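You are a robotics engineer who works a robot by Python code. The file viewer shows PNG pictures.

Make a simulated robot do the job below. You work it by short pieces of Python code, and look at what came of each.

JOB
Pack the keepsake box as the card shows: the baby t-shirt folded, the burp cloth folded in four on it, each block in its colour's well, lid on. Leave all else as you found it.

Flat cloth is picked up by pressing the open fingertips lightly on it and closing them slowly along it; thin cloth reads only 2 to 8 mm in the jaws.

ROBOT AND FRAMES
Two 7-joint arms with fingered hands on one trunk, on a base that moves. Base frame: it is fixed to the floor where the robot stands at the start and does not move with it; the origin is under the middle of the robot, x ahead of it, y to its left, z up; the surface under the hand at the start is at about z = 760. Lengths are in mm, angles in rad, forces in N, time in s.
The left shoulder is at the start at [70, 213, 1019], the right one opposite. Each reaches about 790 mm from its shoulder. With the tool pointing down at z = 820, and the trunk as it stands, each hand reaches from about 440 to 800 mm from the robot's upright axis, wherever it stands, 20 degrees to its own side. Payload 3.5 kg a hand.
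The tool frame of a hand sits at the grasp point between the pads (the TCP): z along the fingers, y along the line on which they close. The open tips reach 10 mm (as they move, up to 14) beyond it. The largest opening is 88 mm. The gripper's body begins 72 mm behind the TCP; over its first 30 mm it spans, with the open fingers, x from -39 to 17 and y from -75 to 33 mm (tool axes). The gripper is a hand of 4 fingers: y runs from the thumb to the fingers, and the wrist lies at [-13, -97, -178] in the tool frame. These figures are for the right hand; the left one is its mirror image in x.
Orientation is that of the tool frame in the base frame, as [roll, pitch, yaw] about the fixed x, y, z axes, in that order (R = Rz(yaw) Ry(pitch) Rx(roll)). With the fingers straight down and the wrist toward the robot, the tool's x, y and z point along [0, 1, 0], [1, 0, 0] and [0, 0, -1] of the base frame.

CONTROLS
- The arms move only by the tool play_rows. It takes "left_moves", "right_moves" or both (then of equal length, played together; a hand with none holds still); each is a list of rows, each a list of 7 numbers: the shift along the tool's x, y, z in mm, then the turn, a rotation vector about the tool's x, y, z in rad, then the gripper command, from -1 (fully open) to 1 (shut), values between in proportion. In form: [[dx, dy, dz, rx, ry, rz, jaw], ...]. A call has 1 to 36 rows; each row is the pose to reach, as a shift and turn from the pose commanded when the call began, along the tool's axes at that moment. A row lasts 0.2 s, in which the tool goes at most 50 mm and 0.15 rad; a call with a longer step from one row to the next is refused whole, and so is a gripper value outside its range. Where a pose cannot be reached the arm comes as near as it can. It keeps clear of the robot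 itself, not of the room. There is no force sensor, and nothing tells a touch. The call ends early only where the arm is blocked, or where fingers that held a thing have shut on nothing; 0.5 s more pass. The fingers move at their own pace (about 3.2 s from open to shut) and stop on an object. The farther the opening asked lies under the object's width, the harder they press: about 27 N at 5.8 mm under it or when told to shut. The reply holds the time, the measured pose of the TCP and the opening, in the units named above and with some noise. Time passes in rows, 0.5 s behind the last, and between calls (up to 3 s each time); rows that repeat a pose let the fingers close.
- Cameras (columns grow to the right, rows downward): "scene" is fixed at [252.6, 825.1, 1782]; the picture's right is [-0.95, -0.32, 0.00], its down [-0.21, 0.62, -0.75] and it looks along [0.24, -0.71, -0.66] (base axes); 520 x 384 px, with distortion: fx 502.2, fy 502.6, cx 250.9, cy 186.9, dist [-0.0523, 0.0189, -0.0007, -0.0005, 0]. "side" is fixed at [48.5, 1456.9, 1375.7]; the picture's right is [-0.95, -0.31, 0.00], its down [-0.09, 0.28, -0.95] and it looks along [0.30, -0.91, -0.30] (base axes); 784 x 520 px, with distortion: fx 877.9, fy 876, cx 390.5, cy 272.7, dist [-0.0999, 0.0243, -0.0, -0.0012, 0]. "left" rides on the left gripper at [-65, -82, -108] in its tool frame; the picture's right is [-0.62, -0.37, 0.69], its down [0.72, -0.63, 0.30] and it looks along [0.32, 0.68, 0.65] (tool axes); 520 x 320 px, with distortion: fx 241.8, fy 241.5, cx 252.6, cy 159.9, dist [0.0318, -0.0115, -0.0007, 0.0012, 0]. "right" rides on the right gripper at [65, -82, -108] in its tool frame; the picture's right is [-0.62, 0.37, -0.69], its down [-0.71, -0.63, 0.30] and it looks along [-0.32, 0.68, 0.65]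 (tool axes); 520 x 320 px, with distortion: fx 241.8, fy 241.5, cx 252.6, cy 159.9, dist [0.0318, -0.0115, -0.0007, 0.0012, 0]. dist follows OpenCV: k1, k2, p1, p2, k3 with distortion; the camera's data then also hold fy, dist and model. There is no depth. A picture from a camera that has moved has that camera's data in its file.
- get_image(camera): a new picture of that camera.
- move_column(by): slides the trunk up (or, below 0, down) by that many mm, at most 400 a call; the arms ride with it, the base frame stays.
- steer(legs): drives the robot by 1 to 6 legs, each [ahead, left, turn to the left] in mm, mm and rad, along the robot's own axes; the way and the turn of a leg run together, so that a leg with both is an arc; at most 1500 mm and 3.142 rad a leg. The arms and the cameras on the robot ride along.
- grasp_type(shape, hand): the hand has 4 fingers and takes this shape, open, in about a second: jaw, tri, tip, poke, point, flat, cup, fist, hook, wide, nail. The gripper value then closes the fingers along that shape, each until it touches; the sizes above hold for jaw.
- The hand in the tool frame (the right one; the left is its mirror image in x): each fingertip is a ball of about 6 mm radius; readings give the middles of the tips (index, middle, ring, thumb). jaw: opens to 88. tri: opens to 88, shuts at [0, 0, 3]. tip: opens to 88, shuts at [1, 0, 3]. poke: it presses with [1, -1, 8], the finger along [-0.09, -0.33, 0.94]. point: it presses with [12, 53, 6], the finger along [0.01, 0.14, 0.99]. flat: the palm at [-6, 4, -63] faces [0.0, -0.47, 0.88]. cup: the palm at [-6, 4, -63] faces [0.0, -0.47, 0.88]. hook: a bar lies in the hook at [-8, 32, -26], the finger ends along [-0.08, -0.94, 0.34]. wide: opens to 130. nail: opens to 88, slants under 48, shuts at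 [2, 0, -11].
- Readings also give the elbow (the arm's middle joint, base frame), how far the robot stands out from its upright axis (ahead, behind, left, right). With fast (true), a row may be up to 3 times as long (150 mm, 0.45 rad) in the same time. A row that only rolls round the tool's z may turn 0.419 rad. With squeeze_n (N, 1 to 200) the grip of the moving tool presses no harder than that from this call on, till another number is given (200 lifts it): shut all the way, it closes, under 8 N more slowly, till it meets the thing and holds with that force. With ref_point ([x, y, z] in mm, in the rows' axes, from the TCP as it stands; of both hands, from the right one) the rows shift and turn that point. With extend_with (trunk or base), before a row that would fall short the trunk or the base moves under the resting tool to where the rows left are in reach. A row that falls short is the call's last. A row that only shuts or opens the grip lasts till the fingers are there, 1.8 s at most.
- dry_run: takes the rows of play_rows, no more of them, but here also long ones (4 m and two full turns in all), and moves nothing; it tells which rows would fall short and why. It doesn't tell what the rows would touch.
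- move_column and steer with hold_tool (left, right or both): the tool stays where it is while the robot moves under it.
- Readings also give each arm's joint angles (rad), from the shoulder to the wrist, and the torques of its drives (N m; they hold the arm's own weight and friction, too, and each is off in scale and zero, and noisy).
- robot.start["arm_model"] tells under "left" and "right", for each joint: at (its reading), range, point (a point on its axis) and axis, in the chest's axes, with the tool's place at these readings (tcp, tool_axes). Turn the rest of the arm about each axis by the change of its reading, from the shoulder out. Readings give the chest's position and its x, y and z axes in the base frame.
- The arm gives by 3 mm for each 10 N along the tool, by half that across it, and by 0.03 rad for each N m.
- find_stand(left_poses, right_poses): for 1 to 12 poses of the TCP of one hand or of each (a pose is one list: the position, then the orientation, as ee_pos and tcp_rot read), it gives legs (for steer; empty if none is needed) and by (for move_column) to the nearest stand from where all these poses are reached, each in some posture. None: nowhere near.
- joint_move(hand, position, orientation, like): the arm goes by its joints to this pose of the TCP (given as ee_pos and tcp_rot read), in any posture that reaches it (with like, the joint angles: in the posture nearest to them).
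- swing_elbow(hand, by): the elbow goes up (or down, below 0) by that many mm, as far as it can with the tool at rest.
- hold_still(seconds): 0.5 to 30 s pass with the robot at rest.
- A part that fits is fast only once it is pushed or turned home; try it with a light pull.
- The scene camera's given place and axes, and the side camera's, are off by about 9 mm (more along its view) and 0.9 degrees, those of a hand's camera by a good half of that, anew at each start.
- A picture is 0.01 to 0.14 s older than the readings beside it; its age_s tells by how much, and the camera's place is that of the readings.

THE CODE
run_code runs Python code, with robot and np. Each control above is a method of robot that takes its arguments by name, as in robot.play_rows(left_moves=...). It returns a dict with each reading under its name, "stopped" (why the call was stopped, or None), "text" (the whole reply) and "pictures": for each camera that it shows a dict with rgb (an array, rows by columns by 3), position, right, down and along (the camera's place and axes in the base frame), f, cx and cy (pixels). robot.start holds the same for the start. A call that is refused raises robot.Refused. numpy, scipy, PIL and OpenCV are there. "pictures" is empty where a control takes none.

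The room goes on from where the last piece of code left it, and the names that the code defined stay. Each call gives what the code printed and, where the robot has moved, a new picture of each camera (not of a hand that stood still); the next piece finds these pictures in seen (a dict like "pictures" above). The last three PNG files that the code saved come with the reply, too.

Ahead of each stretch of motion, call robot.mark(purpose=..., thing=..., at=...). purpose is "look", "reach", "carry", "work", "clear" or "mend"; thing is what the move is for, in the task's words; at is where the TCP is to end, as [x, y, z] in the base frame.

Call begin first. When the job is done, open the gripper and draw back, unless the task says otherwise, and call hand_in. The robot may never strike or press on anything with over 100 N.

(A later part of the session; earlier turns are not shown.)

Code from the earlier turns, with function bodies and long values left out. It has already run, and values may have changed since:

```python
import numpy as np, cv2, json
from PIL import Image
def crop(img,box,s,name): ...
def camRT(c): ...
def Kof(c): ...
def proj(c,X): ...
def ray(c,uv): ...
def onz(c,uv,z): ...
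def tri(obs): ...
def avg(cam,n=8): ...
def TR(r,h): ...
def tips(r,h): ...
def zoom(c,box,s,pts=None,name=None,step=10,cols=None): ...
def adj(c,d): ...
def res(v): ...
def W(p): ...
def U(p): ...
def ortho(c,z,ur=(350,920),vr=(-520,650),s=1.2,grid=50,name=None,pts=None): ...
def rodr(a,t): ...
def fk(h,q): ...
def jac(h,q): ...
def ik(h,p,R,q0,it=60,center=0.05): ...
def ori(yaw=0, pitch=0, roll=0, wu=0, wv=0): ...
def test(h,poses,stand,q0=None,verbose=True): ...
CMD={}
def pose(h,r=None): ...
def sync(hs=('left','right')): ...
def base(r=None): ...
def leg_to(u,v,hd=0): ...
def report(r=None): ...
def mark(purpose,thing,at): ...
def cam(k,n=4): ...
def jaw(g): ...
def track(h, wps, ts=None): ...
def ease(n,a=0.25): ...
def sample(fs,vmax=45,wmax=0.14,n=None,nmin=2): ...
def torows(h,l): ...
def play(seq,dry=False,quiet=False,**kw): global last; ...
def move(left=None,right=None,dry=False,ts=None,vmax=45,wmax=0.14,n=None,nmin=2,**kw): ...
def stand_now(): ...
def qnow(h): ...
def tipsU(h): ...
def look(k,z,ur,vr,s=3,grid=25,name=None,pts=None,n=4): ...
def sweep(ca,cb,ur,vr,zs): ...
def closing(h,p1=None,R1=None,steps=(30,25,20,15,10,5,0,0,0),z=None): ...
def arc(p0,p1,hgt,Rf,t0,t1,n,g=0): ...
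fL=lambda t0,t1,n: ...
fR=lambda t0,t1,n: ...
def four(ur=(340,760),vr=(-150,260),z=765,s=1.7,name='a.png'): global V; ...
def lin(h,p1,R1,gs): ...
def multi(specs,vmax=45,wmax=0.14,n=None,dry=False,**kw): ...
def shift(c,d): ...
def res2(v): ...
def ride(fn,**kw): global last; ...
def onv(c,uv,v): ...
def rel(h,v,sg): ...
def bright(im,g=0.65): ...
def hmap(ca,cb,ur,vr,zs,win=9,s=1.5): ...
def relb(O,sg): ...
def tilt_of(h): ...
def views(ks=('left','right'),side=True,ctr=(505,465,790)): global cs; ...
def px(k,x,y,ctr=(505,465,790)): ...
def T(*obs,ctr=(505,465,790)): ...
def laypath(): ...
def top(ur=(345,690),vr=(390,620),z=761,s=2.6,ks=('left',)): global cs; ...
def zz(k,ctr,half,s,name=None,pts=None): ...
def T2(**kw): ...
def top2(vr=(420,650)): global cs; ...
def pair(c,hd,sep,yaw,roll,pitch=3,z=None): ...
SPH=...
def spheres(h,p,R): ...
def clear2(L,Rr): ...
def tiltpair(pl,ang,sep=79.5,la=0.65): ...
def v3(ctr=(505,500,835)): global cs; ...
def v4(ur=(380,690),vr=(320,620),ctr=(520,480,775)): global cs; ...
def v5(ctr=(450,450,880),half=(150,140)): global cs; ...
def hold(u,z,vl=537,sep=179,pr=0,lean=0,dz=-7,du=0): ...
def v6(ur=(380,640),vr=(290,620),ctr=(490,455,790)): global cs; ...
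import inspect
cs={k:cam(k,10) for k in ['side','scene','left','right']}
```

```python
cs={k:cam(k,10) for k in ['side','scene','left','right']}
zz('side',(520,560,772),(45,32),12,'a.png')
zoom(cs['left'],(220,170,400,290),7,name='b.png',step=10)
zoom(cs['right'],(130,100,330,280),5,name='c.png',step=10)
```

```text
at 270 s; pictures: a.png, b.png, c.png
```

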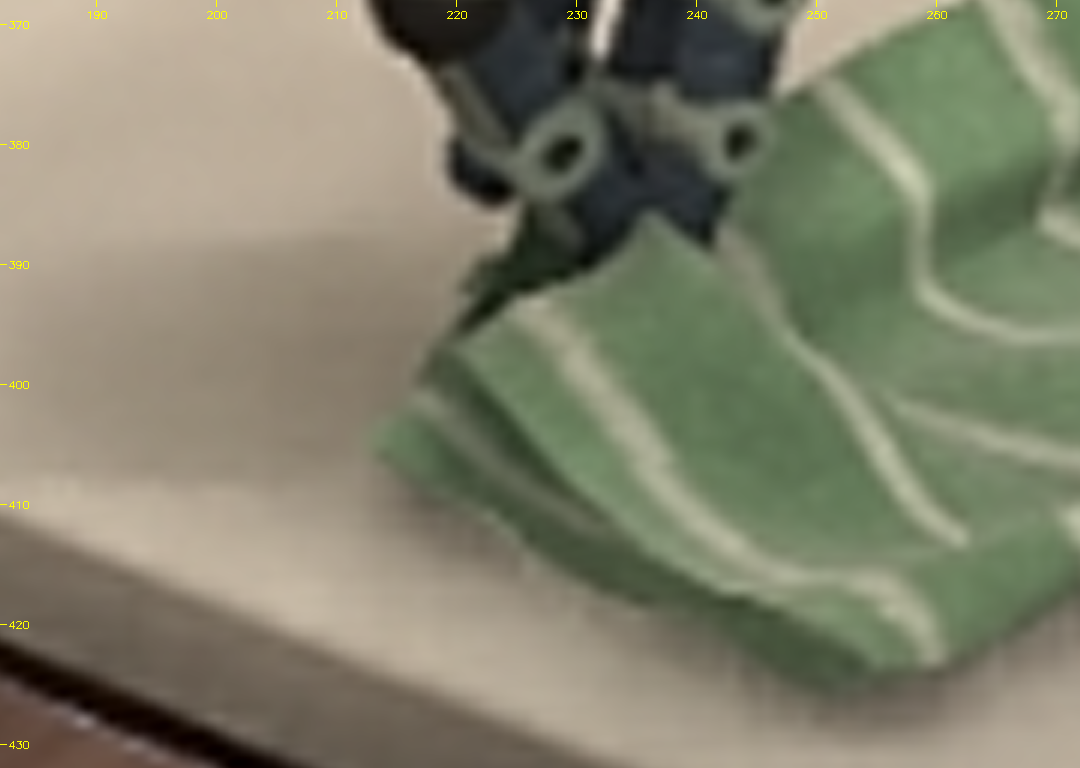

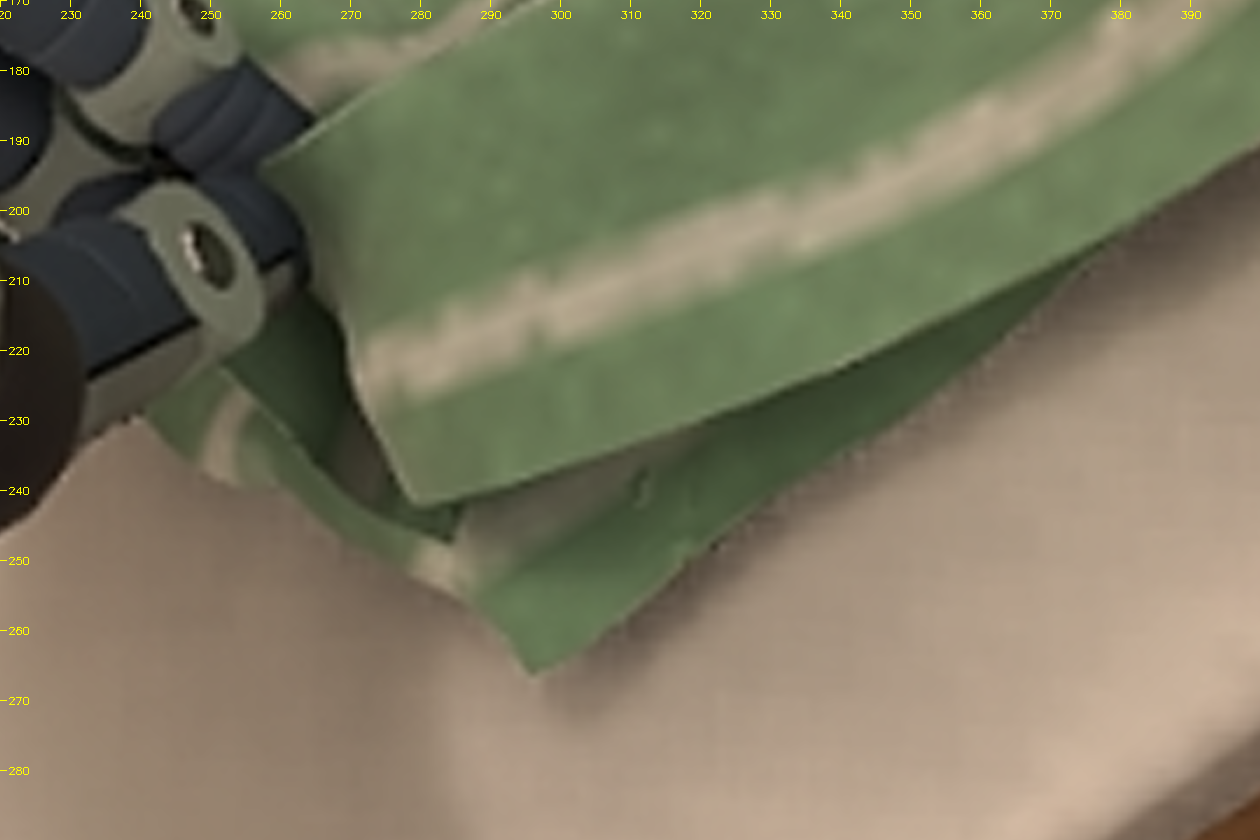

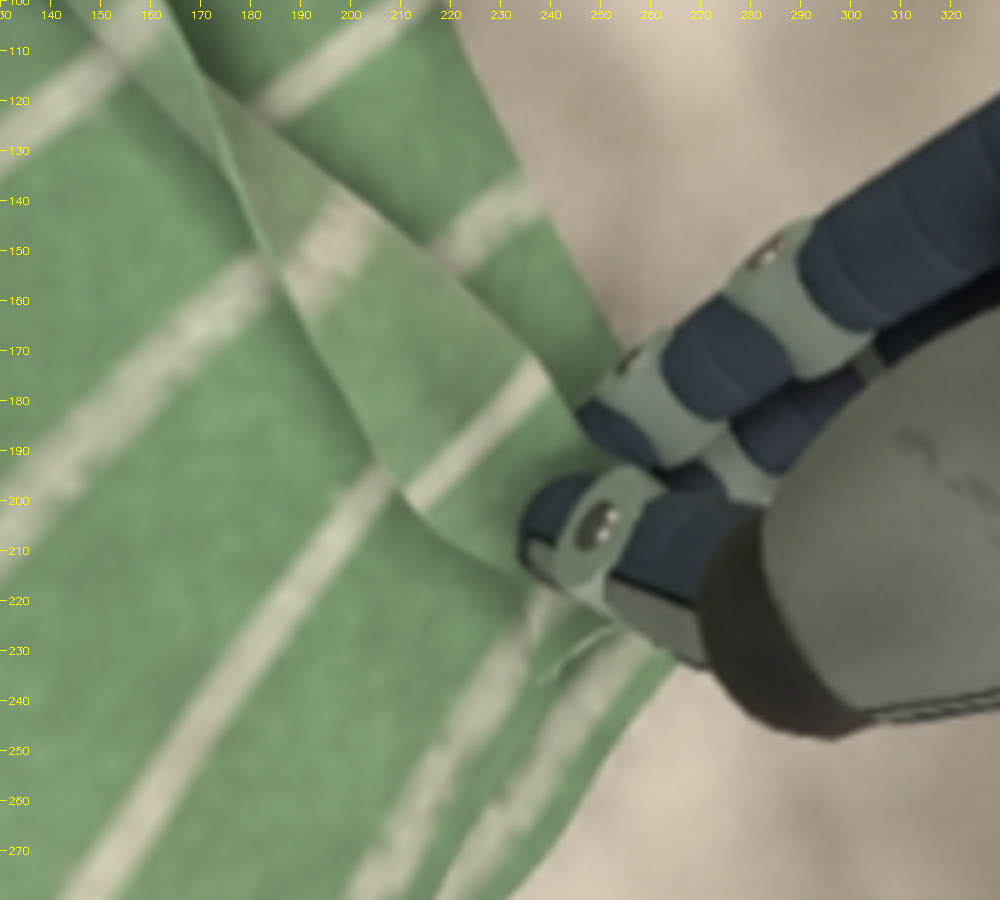

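```python
T2(left=(279.5,242),side=(219,397))
T2(left=(296,266),side=(212.7,405))
for p in [(286,247),(270,242),(262,233),(251,222)]:
    print(p,[U(onz(cs['left'],p,z)).round(0) for z in (764,770,776)])
print('left fold end', U(onz(cs['left'],(454,148),761)).round(0))
for p in [(254,170),(238,140),(220,100),(185,55),(160,10),(233,300),(268,230)]:
    print(p,U(onz(cs['right'],p,762)).round(0))
for p in [(235,170),(205,140),(172,115),(212,202),(187,158)]:
    print(p,[U(onz(cs['right'],p,z)).round(0) for z in (770,780)])
```

```text
[536.2 561.8 773.2] [0.3 0.3]
[539.1 574.1 763.3] [0.3 0.3]
(286, 247) [array([539., 562., 764.]), array([536., 565., 770.]), array([532., 568., 776.])]
(270, 242) [array([548., 552., 764.]), array([544., 555., 770.]), array([540., 559., 776.])]
(262, 233) [array([551., 543., 764.]), array([547., 547., 770.]), array([543., 551., 776.])]
(251, 222) [array([555., 529., 764.]), array([551., 534., 770.]), array([547., 538., 776.])]
left fold end [440. 578. 761.]
(254, 170) [558. 364. 762.]
(238, 140) [561. 388. 762.]
(220, 100) [567. 416. 762.]
(185, 55) [564. 450. 762.]
(160, 10) [567. 478. 762.]
(233, 300) [493. 309. 762.]
(268, 230) [540. 323. 762.]
(235, 170) [array([543., 375., 770.]), array([539., 378., 780.])]
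(205, 140) [array([538., 402., 770.]), array([534., 403., 780.])]
(172, 115) [array([531., 424., 770.]), array([527., 423., 780.])]
(212, 202) [array([519., 370., 770.]), array([516., 373., 780.])]
(187, 158) [array([523., 400., 770.]), array([520., 401., 780.])]
at 270 s; pictures: none, as the robot has not moved
```

```python
mark('clear','burp cloth',(565,350,830))
pl,Rl=CMD['left']; pr,Rr=CMD['right']
L=[];Rr_=[]
rs=[((0,0,0),8),((3,0,0),14),((7,-1,0),20),((15,-2,2),26),((25,-3,4),30),((35,-4,8),32),((42,-5,16),34),((44,-6,32),36),((42,-8,50),36)]
ls=[((0,0,0),10),((0,1,0),16),((0,2,0),22),((0,3,1),28),((1,4,3),34),((2,5,8),38),((3,6,18),40),((3,7,34),40),((3,8,50),40)]
for (d,g),(e,h) in zip(rs,ls):
    Rr_.append((pr+np.array(d,float),Rr,g)); L.append((pl+np.array(e,float),Rl,h))
play({'left':L,'right':Rr_})
v6()
```

```text
rows 9
t 273.2 stopped None base [  3.114 455.695   0.003] chest z 1020.7
left [538.  544.6 833.2] meas-cmd [-1.  -0.4  0.2] rot 0.003 gap 40.2 
   q [ 2.13  0.43  0.65  1.48  0.12 -0.77 -1.62] tau [15.5, -2.33, 4.97, -2.48, -0.84, 0.03, 0.0] 
   tips [[-5.4, 26.0, 2.7], [9.3, 25.1, 3.4], [23.3, 26.2, -0.5], [0.2, -26.1, 2.5]]
right [575.6 349.2 828.2] meas-cmd [-0.4 -0.8 -0.8] rot 0.004 gap 35.0 
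   q [ 2.07  0.24  0.92  1.34  0.98 -0.34 -0.56] tau [16.45, -0.21, 4.9, -3.11, -0.25, 0.21, 0.01] 
   tips [[4.8, 23.4, 4.2], [-9.7, 24.1, 2.3], [-22.8, 24.0, 0.0], [-0.2, -25.5, 3.1]]
at 273 s; pictures: scene, right, left, side, a.png, b.png, c.png
```

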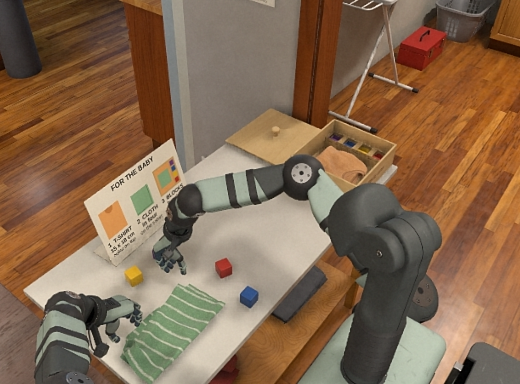

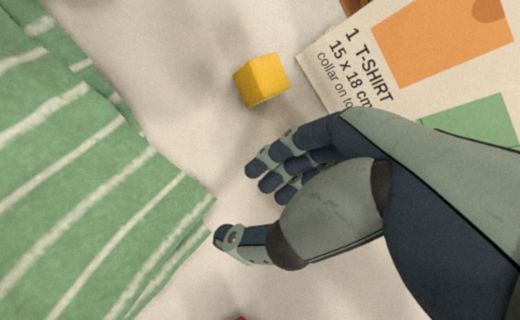

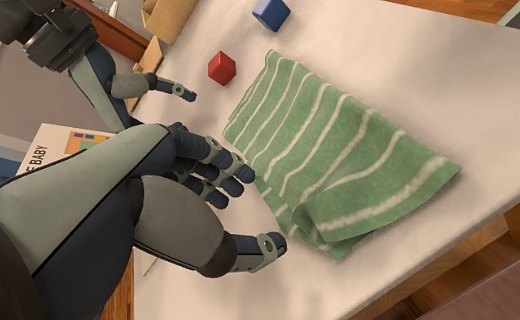

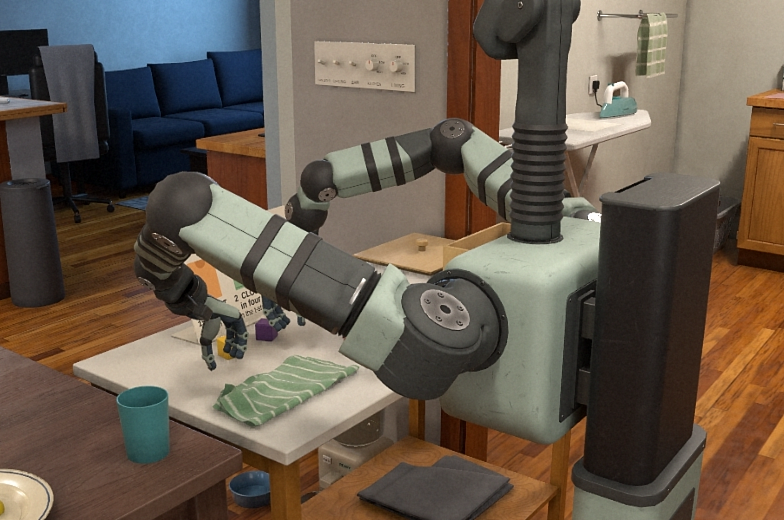

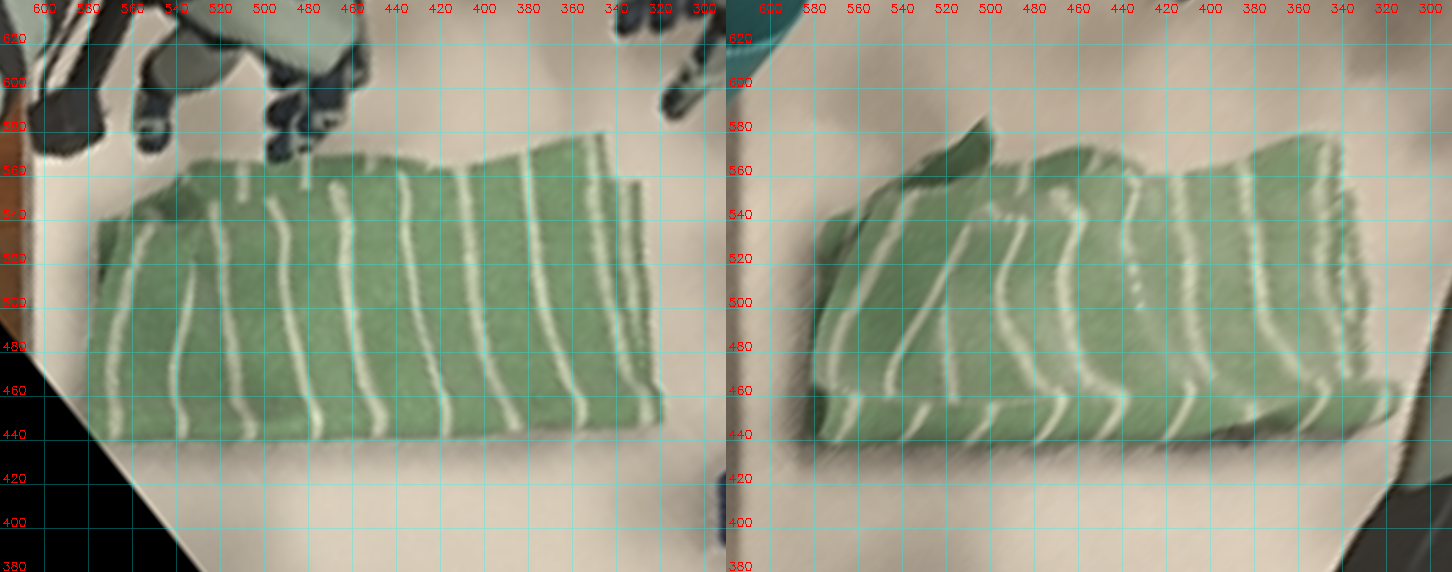

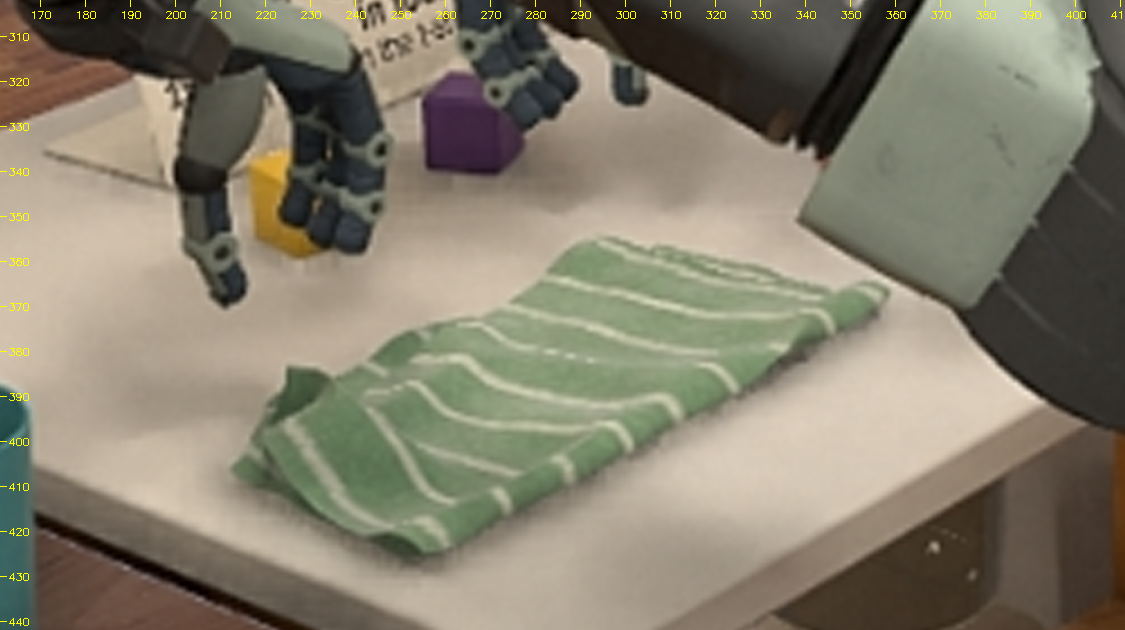

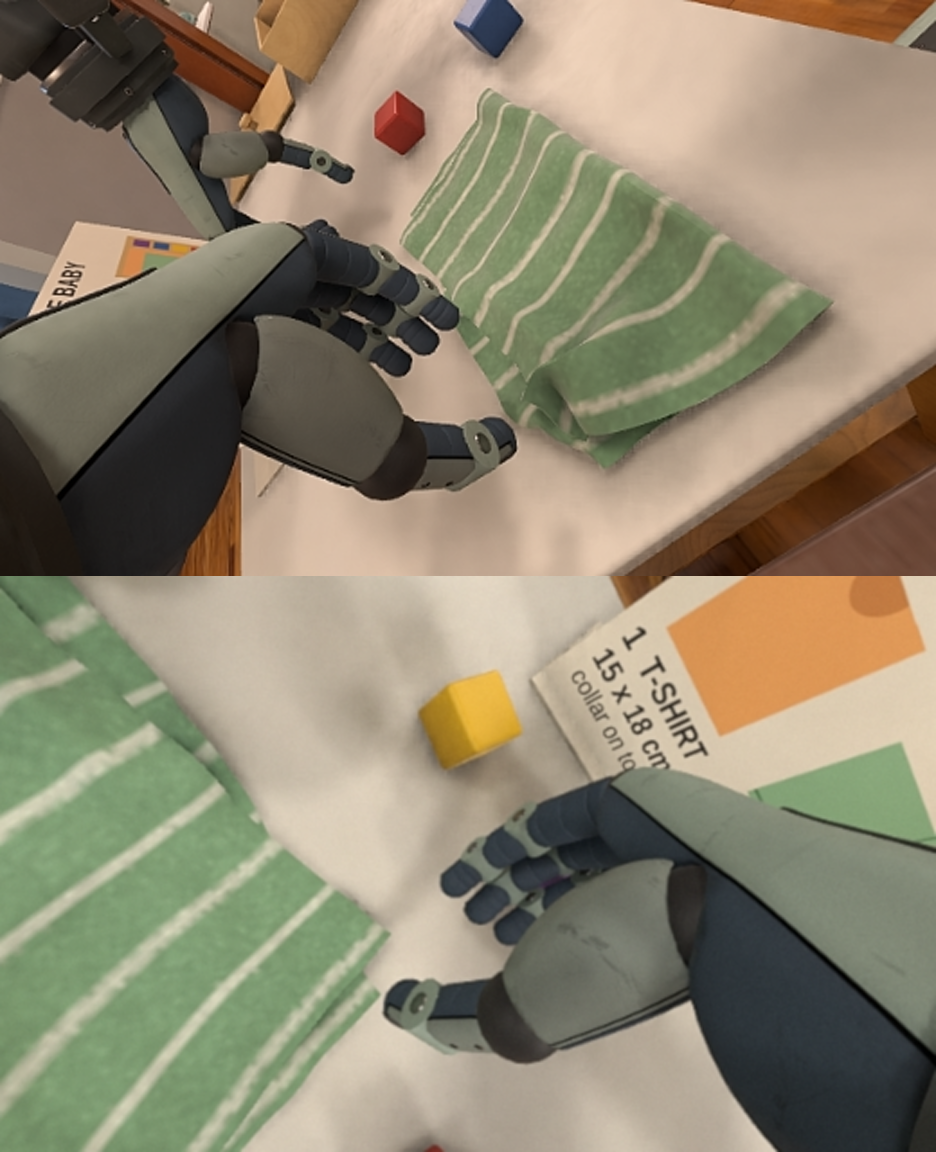

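```python
cs={k:cam(k,12) for k in ['side','scene','left','right']}
zz('side',(525,540,772),(45,32),12,'a.png')
zoom(cs['left'],(255,170,415,280),8,name='b.png',step=10)
zz('scene',(525,530,765),(40,34),12,'c.png')
```

```text
at 273 s; pictures: a.png, b.png, c.png
```

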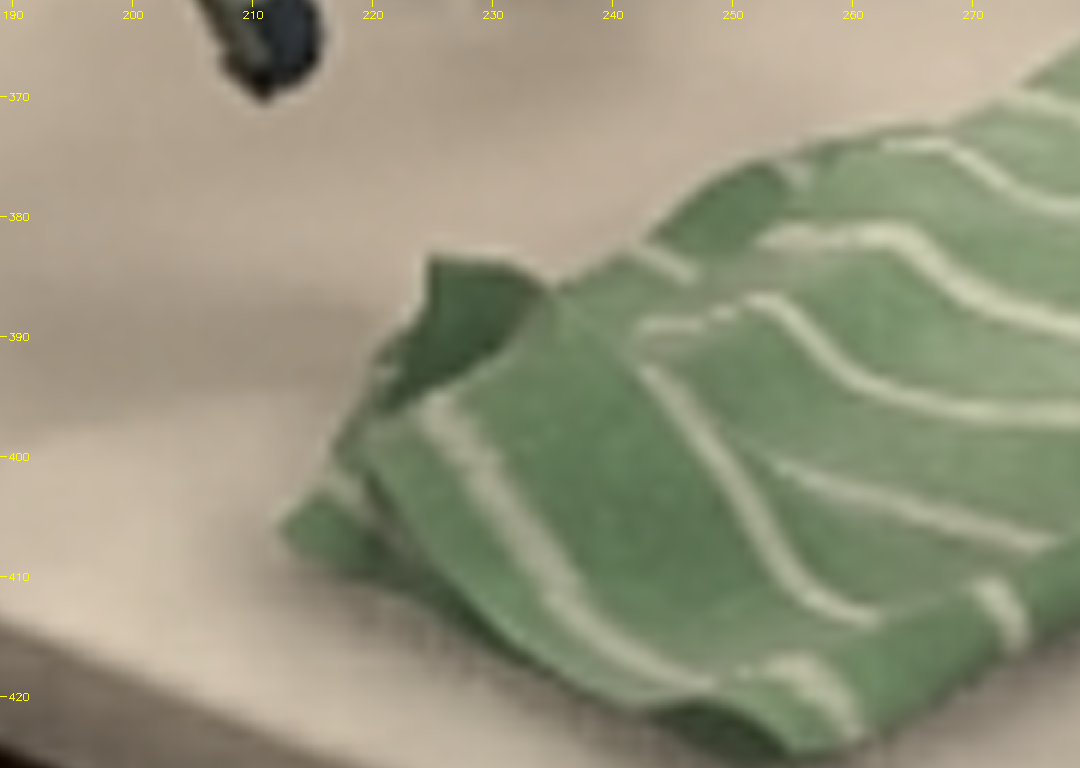

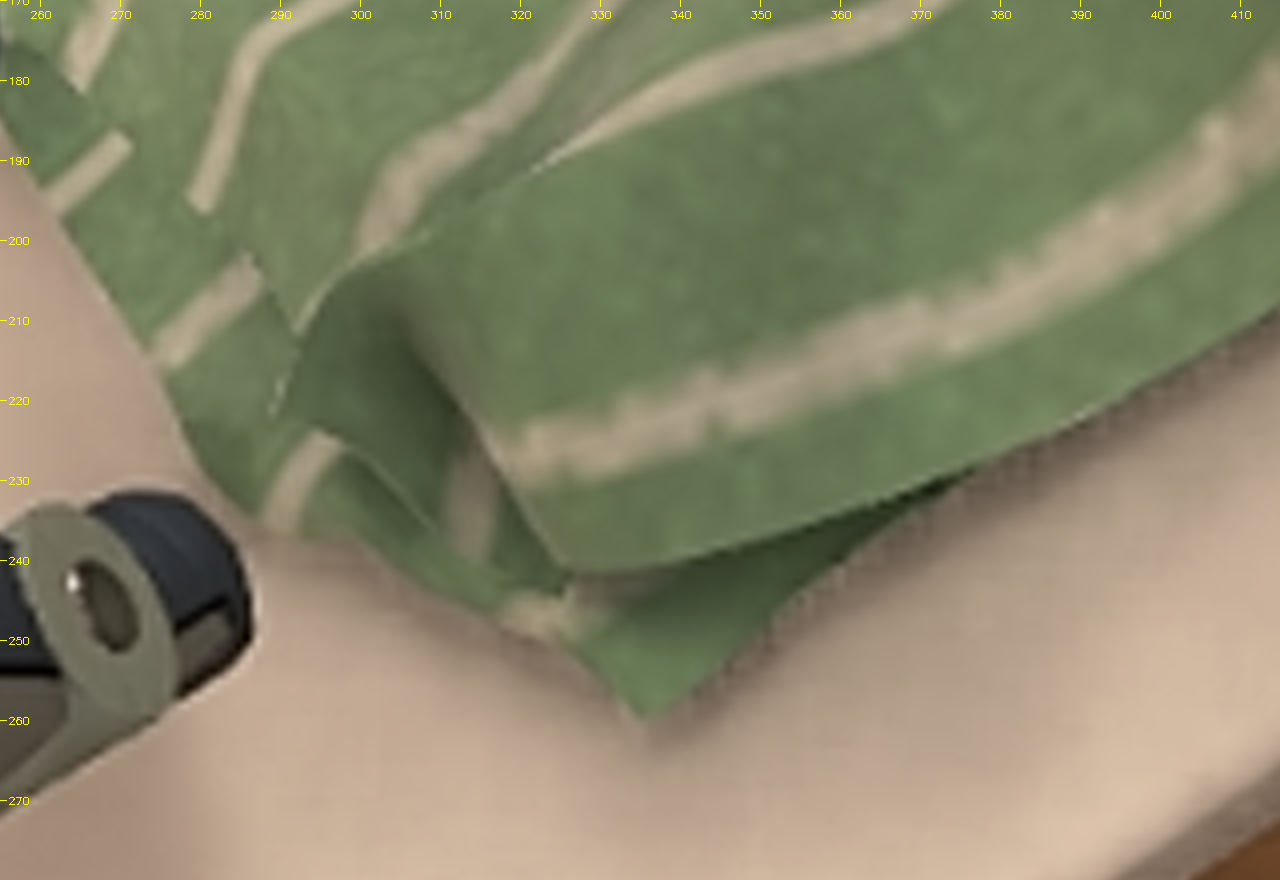

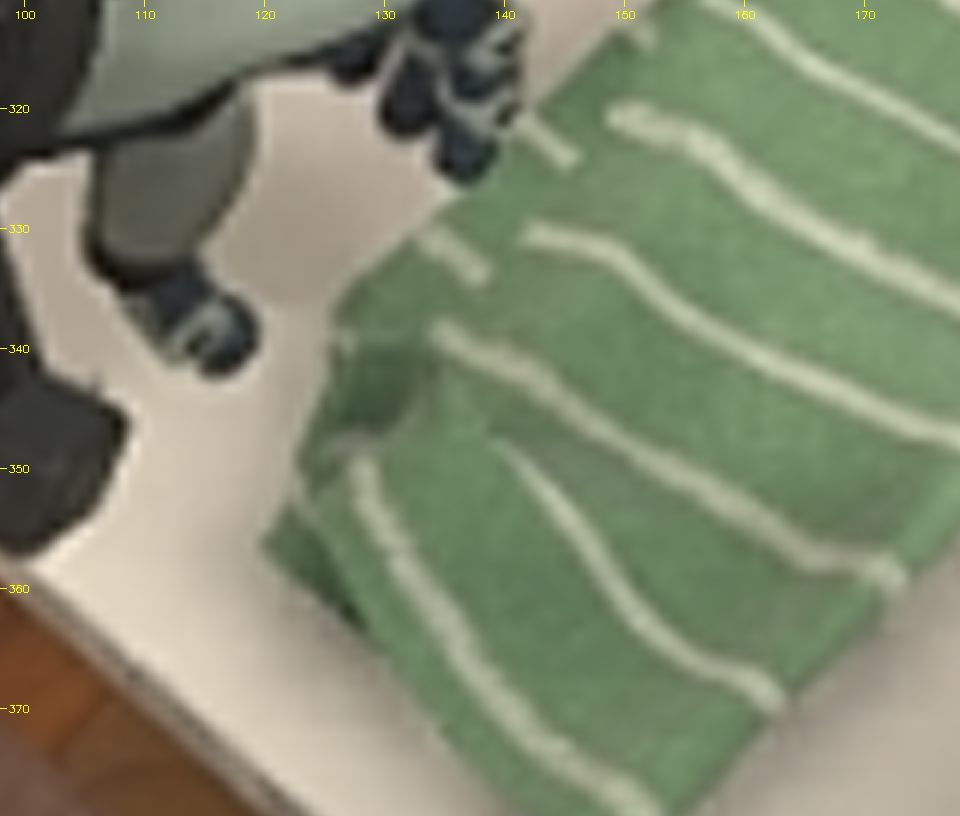

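```python
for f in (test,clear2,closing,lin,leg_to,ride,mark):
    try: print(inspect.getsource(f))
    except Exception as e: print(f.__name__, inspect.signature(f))
A=lambda *a: np.array(a,float)
st=stand_now()
for near in ('right','left'):
    ur,ul=(462,542) if near=='right' else (542,462)
    print('near',near)
    print(test('right',[(A(ur,450,z),ori(90,1.3)) for z in (820,765,900,985)],st,qnow('right'),True))
    print(test('left',[(A(ul,457,z),ori(-90,1.3)) for z in (820,765,900,985)],st,qnow('left'),True))
    print(clear2((A(ul,457,765),ori(-90,1.3),58),(A(ur,450,765),ori(90,1.3),58)))
```

```text
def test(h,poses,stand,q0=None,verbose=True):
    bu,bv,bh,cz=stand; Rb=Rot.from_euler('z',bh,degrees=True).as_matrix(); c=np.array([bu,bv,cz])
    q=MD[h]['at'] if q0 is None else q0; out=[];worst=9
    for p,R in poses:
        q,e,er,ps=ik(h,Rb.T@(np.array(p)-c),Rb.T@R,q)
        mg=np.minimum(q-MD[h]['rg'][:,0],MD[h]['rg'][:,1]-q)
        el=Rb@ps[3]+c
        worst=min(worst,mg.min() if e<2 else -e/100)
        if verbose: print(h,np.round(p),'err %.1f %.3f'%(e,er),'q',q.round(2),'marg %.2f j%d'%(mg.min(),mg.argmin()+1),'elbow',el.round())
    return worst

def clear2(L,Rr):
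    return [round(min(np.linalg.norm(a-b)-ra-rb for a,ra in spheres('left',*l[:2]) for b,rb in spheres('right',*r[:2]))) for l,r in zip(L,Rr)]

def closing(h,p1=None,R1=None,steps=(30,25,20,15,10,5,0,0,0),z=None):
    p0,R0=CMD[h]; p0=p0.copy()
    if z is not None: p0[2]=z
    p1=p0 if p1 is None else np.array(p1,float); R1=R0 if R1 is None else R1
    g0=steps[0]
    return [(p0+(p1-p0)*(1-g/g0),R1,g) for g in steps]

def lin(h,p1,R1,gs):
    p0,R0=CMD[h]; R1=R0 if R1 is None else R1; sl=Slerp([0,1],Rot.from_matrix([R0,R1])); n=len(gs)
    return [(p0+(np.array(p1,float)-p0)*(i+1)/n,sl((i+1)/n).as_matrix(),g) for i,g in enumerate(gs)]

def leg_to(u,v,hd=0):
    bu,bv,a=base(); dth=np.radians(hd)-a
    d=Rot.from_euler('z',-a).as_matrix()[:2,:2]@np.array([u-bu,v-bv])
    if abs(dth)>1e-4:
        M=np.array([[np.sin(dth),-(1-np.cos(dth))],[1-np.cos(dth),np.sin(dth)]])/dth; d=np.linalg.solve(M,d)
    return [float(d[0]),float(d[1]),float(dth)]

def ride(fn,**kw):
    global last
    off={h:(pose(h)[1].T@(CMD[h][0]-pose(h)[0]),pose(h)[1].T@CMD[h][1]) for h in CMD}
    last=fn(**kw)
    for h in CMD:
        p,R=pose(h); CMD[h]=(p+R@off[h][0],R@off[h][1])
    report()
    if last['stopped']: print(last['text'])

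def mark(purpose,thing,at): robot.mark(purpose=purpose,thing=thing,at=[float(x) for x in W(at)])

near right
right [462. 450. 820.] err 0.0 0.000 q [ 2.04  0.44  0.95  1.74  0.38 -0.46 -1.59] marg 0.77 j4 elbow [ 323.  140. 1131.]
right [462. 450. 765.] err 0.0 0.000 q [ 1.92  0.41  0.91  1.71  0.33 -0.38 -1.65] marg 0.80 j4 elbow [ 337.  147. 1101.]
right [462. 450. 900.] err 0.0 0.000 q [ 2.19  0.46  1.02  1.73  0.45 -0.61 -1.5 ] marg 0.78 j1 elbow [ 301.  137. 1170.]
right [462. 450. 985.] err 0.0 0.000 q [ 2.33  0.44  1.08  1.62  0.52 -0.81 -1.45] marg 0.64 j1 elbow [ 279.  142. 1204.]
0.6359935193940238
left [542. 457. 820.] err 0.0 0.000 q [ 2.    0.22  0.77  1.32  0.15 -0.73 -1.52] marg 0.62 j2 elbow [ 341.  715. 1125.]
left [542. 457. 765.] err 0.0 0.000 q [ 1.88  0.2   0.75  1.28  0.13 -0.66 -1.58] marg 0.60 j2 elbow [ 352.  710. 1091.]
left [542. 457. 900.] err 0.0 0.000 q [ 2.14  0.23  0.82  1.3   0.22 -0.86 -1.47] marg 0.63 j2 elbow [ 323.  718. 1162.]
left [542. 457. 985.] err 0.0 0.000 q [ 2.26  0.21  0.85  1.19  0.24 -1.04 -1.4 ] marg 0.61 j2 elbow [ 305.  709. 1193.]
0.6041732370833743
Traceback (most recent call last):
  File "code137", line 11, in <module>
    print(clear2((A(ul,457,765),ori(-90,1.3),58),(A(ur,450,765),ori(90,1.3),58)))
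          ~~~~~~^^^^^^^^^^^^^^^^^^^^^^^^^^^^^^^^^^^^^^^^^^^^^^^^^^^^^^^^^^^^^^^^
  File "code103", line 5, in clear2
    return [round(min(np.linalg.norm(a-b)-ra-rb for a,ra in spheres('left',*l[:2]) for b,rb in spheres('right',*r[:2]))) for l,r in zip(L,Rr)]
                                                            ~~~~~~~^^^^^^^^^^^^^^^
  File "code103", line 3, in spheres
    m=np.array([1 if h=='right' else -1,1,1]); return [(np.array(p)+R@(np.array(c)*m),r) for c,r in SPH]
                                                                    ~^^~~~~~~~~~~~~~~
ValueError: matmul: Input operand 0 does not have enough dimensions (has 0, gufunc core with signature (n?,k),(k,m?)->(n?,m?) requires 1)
at 273 s; pictures: none, as the robot has not moved
```

```python
print(SPH)
for near in ('right','left'):
    ur,ul=(462,542) if near=='right' else (542,462)
    print('near',near)
    test('right',[(A(ur,450,z),ori(90,1.3)) for z in (765,985)],st,qnow('right'),True)
    test('left',[(A(ul,457,z),ori(-90,1.3)) for z in (765,985)],st,qnow('left'),True)
    for dzl,dzr in ((0,0),(25,0),(0,25),(50,0),(0,50)):
        print(dzl,dzr,clear2([(A(ul,457,765+dzl),ori(-90,1.3))],[(A(ur,450,765+dzr),ori(90,1.3))]))
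c=cs['scene']
Image.fromarray(np.hstack([ortho(cs['scene'],763,(420,600),(300,600),3,20),ortho(cs['left'],763,(420,600),(300,600),3,20)])).save('a.png')
Image.fromarray(ortho(cs['right'],763,(420,600),(300,600),3,20)).save('b.png')
```

```text
[((65, -82, -108), 20), ((40, -90, -140), 12), ((-10, -20, -87), 36), ((-9, 35, -55), 28), ((-13, -97, -178), 48), ((-11, -60, -130), 40), ((0, -40, -55), 18), ((-9, 25, -10), 22)]
near right
right [462. 450. 765.] err 0.0 0.000 q [ 1.92  0.41  0.9   1.71  0.32 -0.38 -1.65] marg 0.80 j4 elbow [ 337.  147. 1102.]
right [462. 450. 985.] err 0.0 0.000 q [ 2.33  0.44  1.07  1.62  0.51 -0.81 -1.44] marg 0.63 j1 elbow [ 278.  142. 1204.]
left [542. 457. 765.] err 0.0 0.000 q [ 1.89  0.2   0.74  1.28  0.12 -0.66 -1.57] marg 0.60 j2 elbow [ 352.  710. 1092.]
left [542. 457. 985.] err 0.0 0.000 q [ 2.26  0.2   0.84  1.19  0.23 -1.04 -1.39] marg 0.61 j2 elbow [ 305.  709. 1194.]
0 0 [21]
25 0 [15]
0 25 [15]
50 0 [17]
0 50 [10]
near left
right [542. 450. 765.] err 0.0 0.000 q [ 1.85  0.25  0.84  1.29  0.25 -0.65 -1.67] marg 0.65 j2 elbow [ 353.  191. 1085.]
right [542. 450. 985.] err 0.0 0.000 q [ 2.25  0.24  0.91  1.19  0.36 -1.04 -1.49] marg 0.64 j2 elbow [ 307.  198. 1191.]
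left [462. 457. 765.] err 0.0 0.000 q [ 1.99  0.33  0.76  1.71  0.16 -0.4  -1.56] marg 0.73 j2 elbow [ 336.  746. 1120.]
left [462. 457. 985.] err 0.0 0.000 q [ 2.39  0.39  0.97  1.62  0.36 -0.83 -1.36] marg 0.58 j1 elbow [ 271.  760. 1215.]
0 0 [21]
25 0 [15]
0 25 [15]
50 0 [10]
0 50 [17]
at 273 s; pictures: a.png, b.png
```

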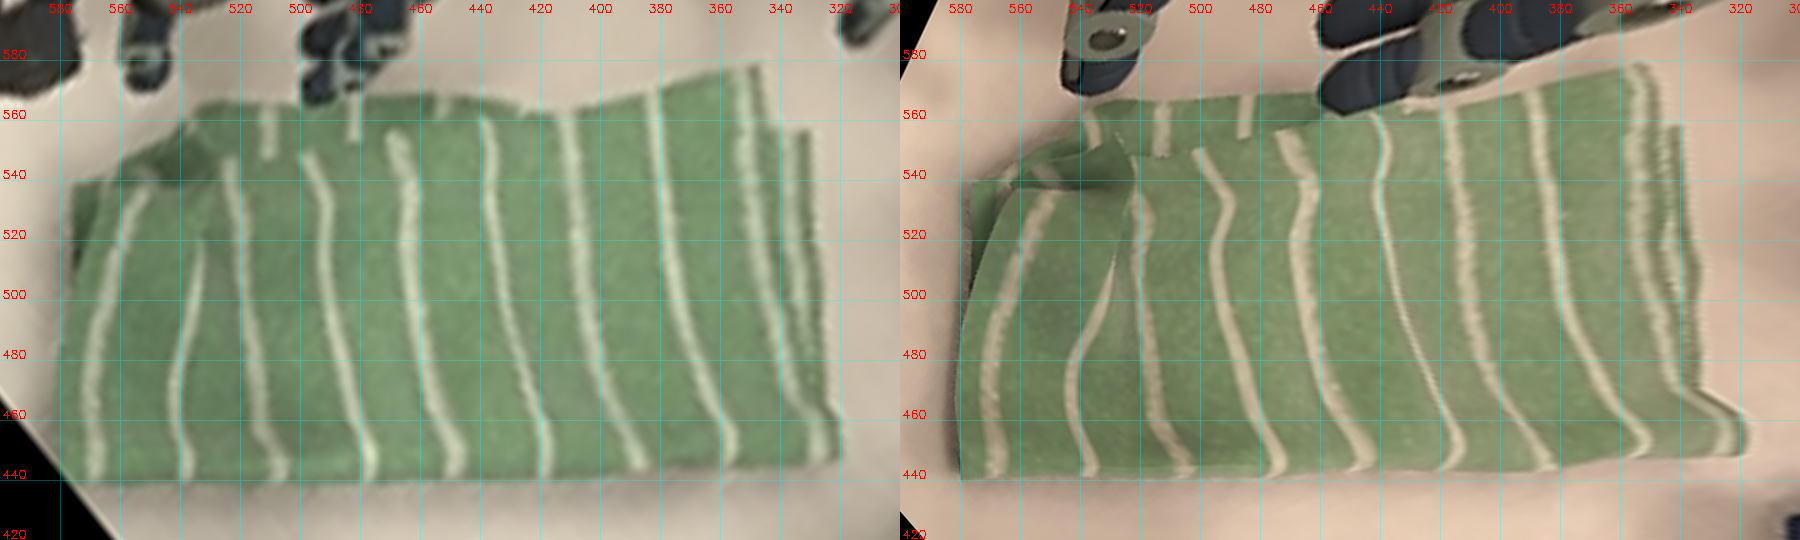

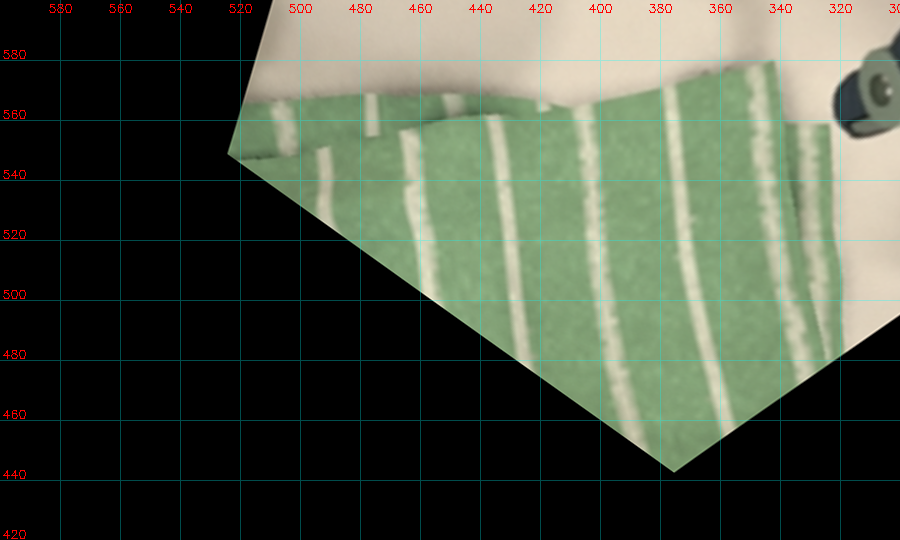

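```python
mark('reach','burp cloth',(462,451,772))
RL=ori(-90,1.3); RR=ori(90,1.3)
fs={'right':track('right',[(A(490,415,822),ori(60,-5),50),(A(464,448,800),ori(88,1),56),(A(462,451,773),RR,56)],[0.5,0.8,1]),
    'left':track('left',[(A(543,520,832),RL,50),(A(544,478,822),RL,56),(A(544,464,812),RL,56)],[0.5,0.8,1])}
sq=sample(fs,40,0.14)
print(clear2(sq['left'],sq['right']))
play(sq)
v6()
```

```text
[79, 81, 86, 80, 59, 38, 21, 7, 0, -2, 5, 18, 19, 18, 17, 17, 17, 17]
rows 18
t 277.6 stopped None base [  3.114 455.695   0.003] chest z 1020.4
left [543.6 463.5 812.3] meas-cmd [-0.4 -0.5  0.3] rot 0.003 gap 53.8 
   q [ 2.03  0.24  0.73  1.38  0.11 -0.69 -1.51] tau [15.55, -0.04, 4.61, -3.06, -0.97, -0.04, -0.02] 
   tips [[-5.1, 33.9, 3.6], [9.2, 33.9, 2.7], [22.7, 34.1, 0.0], [-0.3, -34.1, 2.6]]
right [462.  449.9 772.9] meas-cmd [ 0.  -1.1 -0.1] rot 0.004 gap 56.8 
   q [ 1.95  0.44  0.93  1.77  0.35 -0.36 -1.64] tau [15.49, -0.11, 6.6, -1.6, -0.91, 0.0, 0.06] 
   tips [[4.1, 34.4, 4.5], [-10.2, 34.4, 2.8], [-23.1, 33.6, -0.5], [0.0, -34.0, 3.4]]
at 278 s; pictures: scene, right, left, side, a.png, b.png, c.png
```

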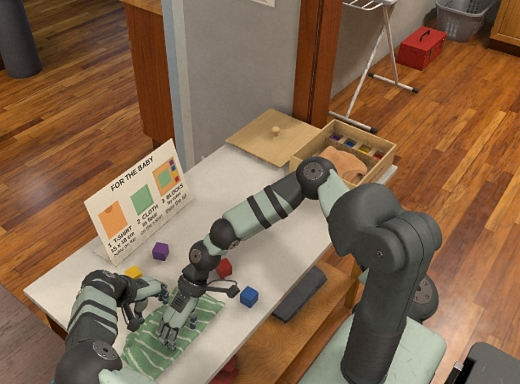

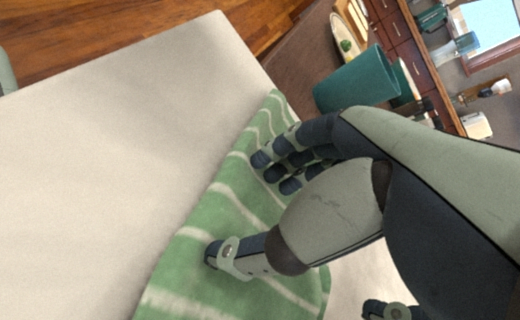

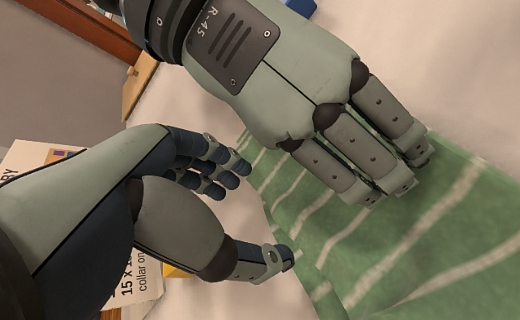

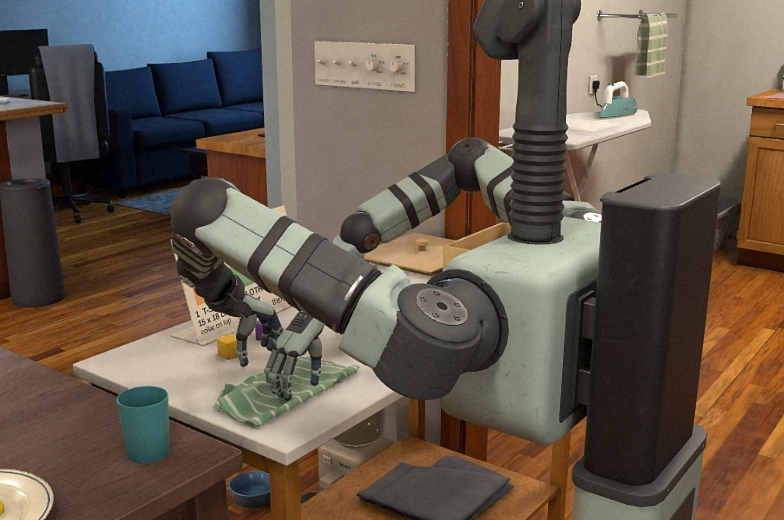

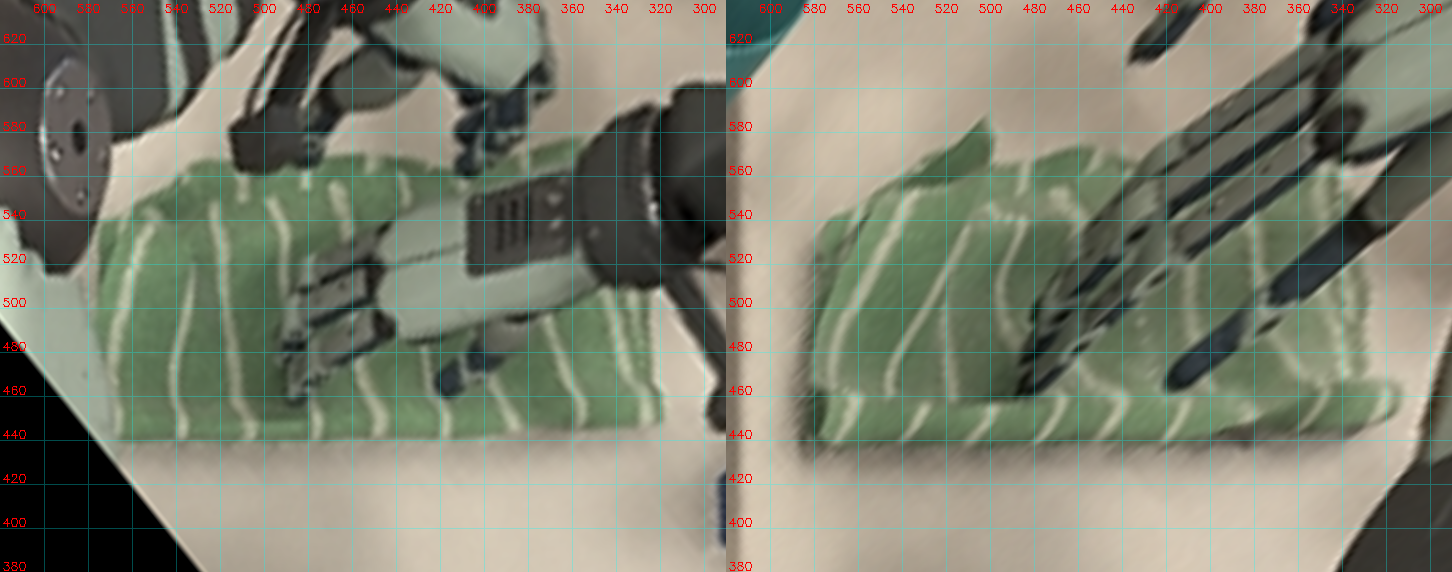

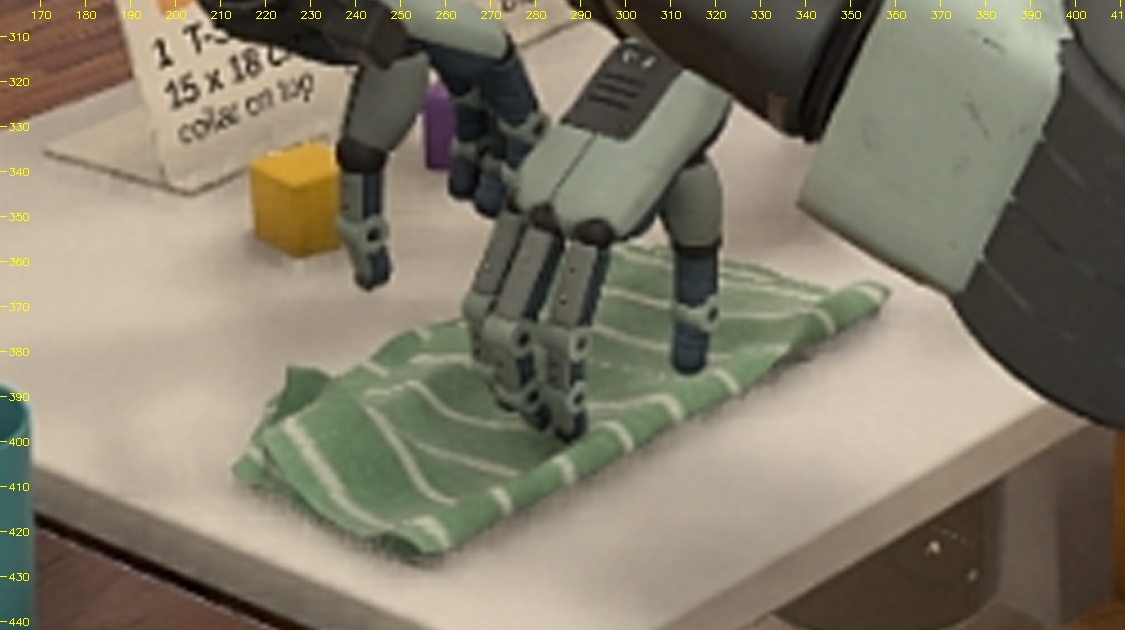

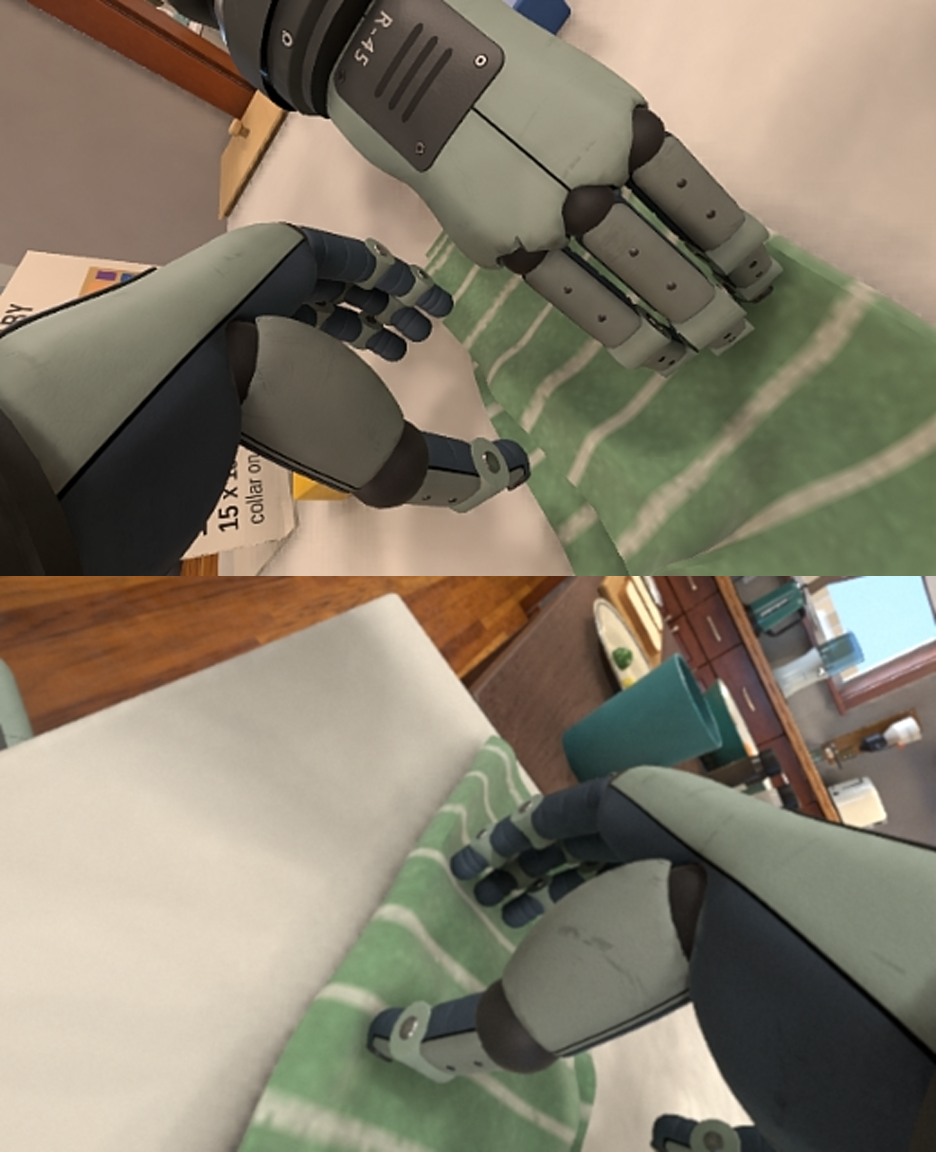

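```python
mark('reach','burp cloth',(462,452,766))
play({'right':[(A(462,452,769.5),RR,56),(A(462,452.5,766.5),RR,56)]})
```

```text
rows 2
t 278.5 stopped None base [  3.02  455.663   0.003] chest z 1020.6
left [543.7 464.5 812.2] meas-cmd [-0.3  0.5  0.2] rot 0.004 gap 53.8 
   q [ 2.02  0.24  0.73  1.38  0.11 -0.69 -1.51] tau [15.47, 0.04, 4.58, -2.87, -1.04, 0.0, -0.06] 
   tips [[-5.1, 33.9, 3.6], [9.2, 33.9, 2.7], [22.7, 34.1, 0.0], [-0.3, -34.1, 2.6]]
right [461.8 452.4 768.2] meas-cmd [-0.2 -0.1  1.7] rot 0.002 gap 57.3 
   q [ 1.93  0.42  0.92  1.76  0.34 -0.36 -1.64] tau [13.95, -0.62, 4.65, -1.69, -0.38, 0.01, -0.02] 
   tips [[4.1, 34.4, 4.5], [-10.2, 34.4, 2.8], [-23.1, 33.6, -0.5], [0.5, -35.0, 2.7]]
at 278 s; pictures: scene, right, side
```

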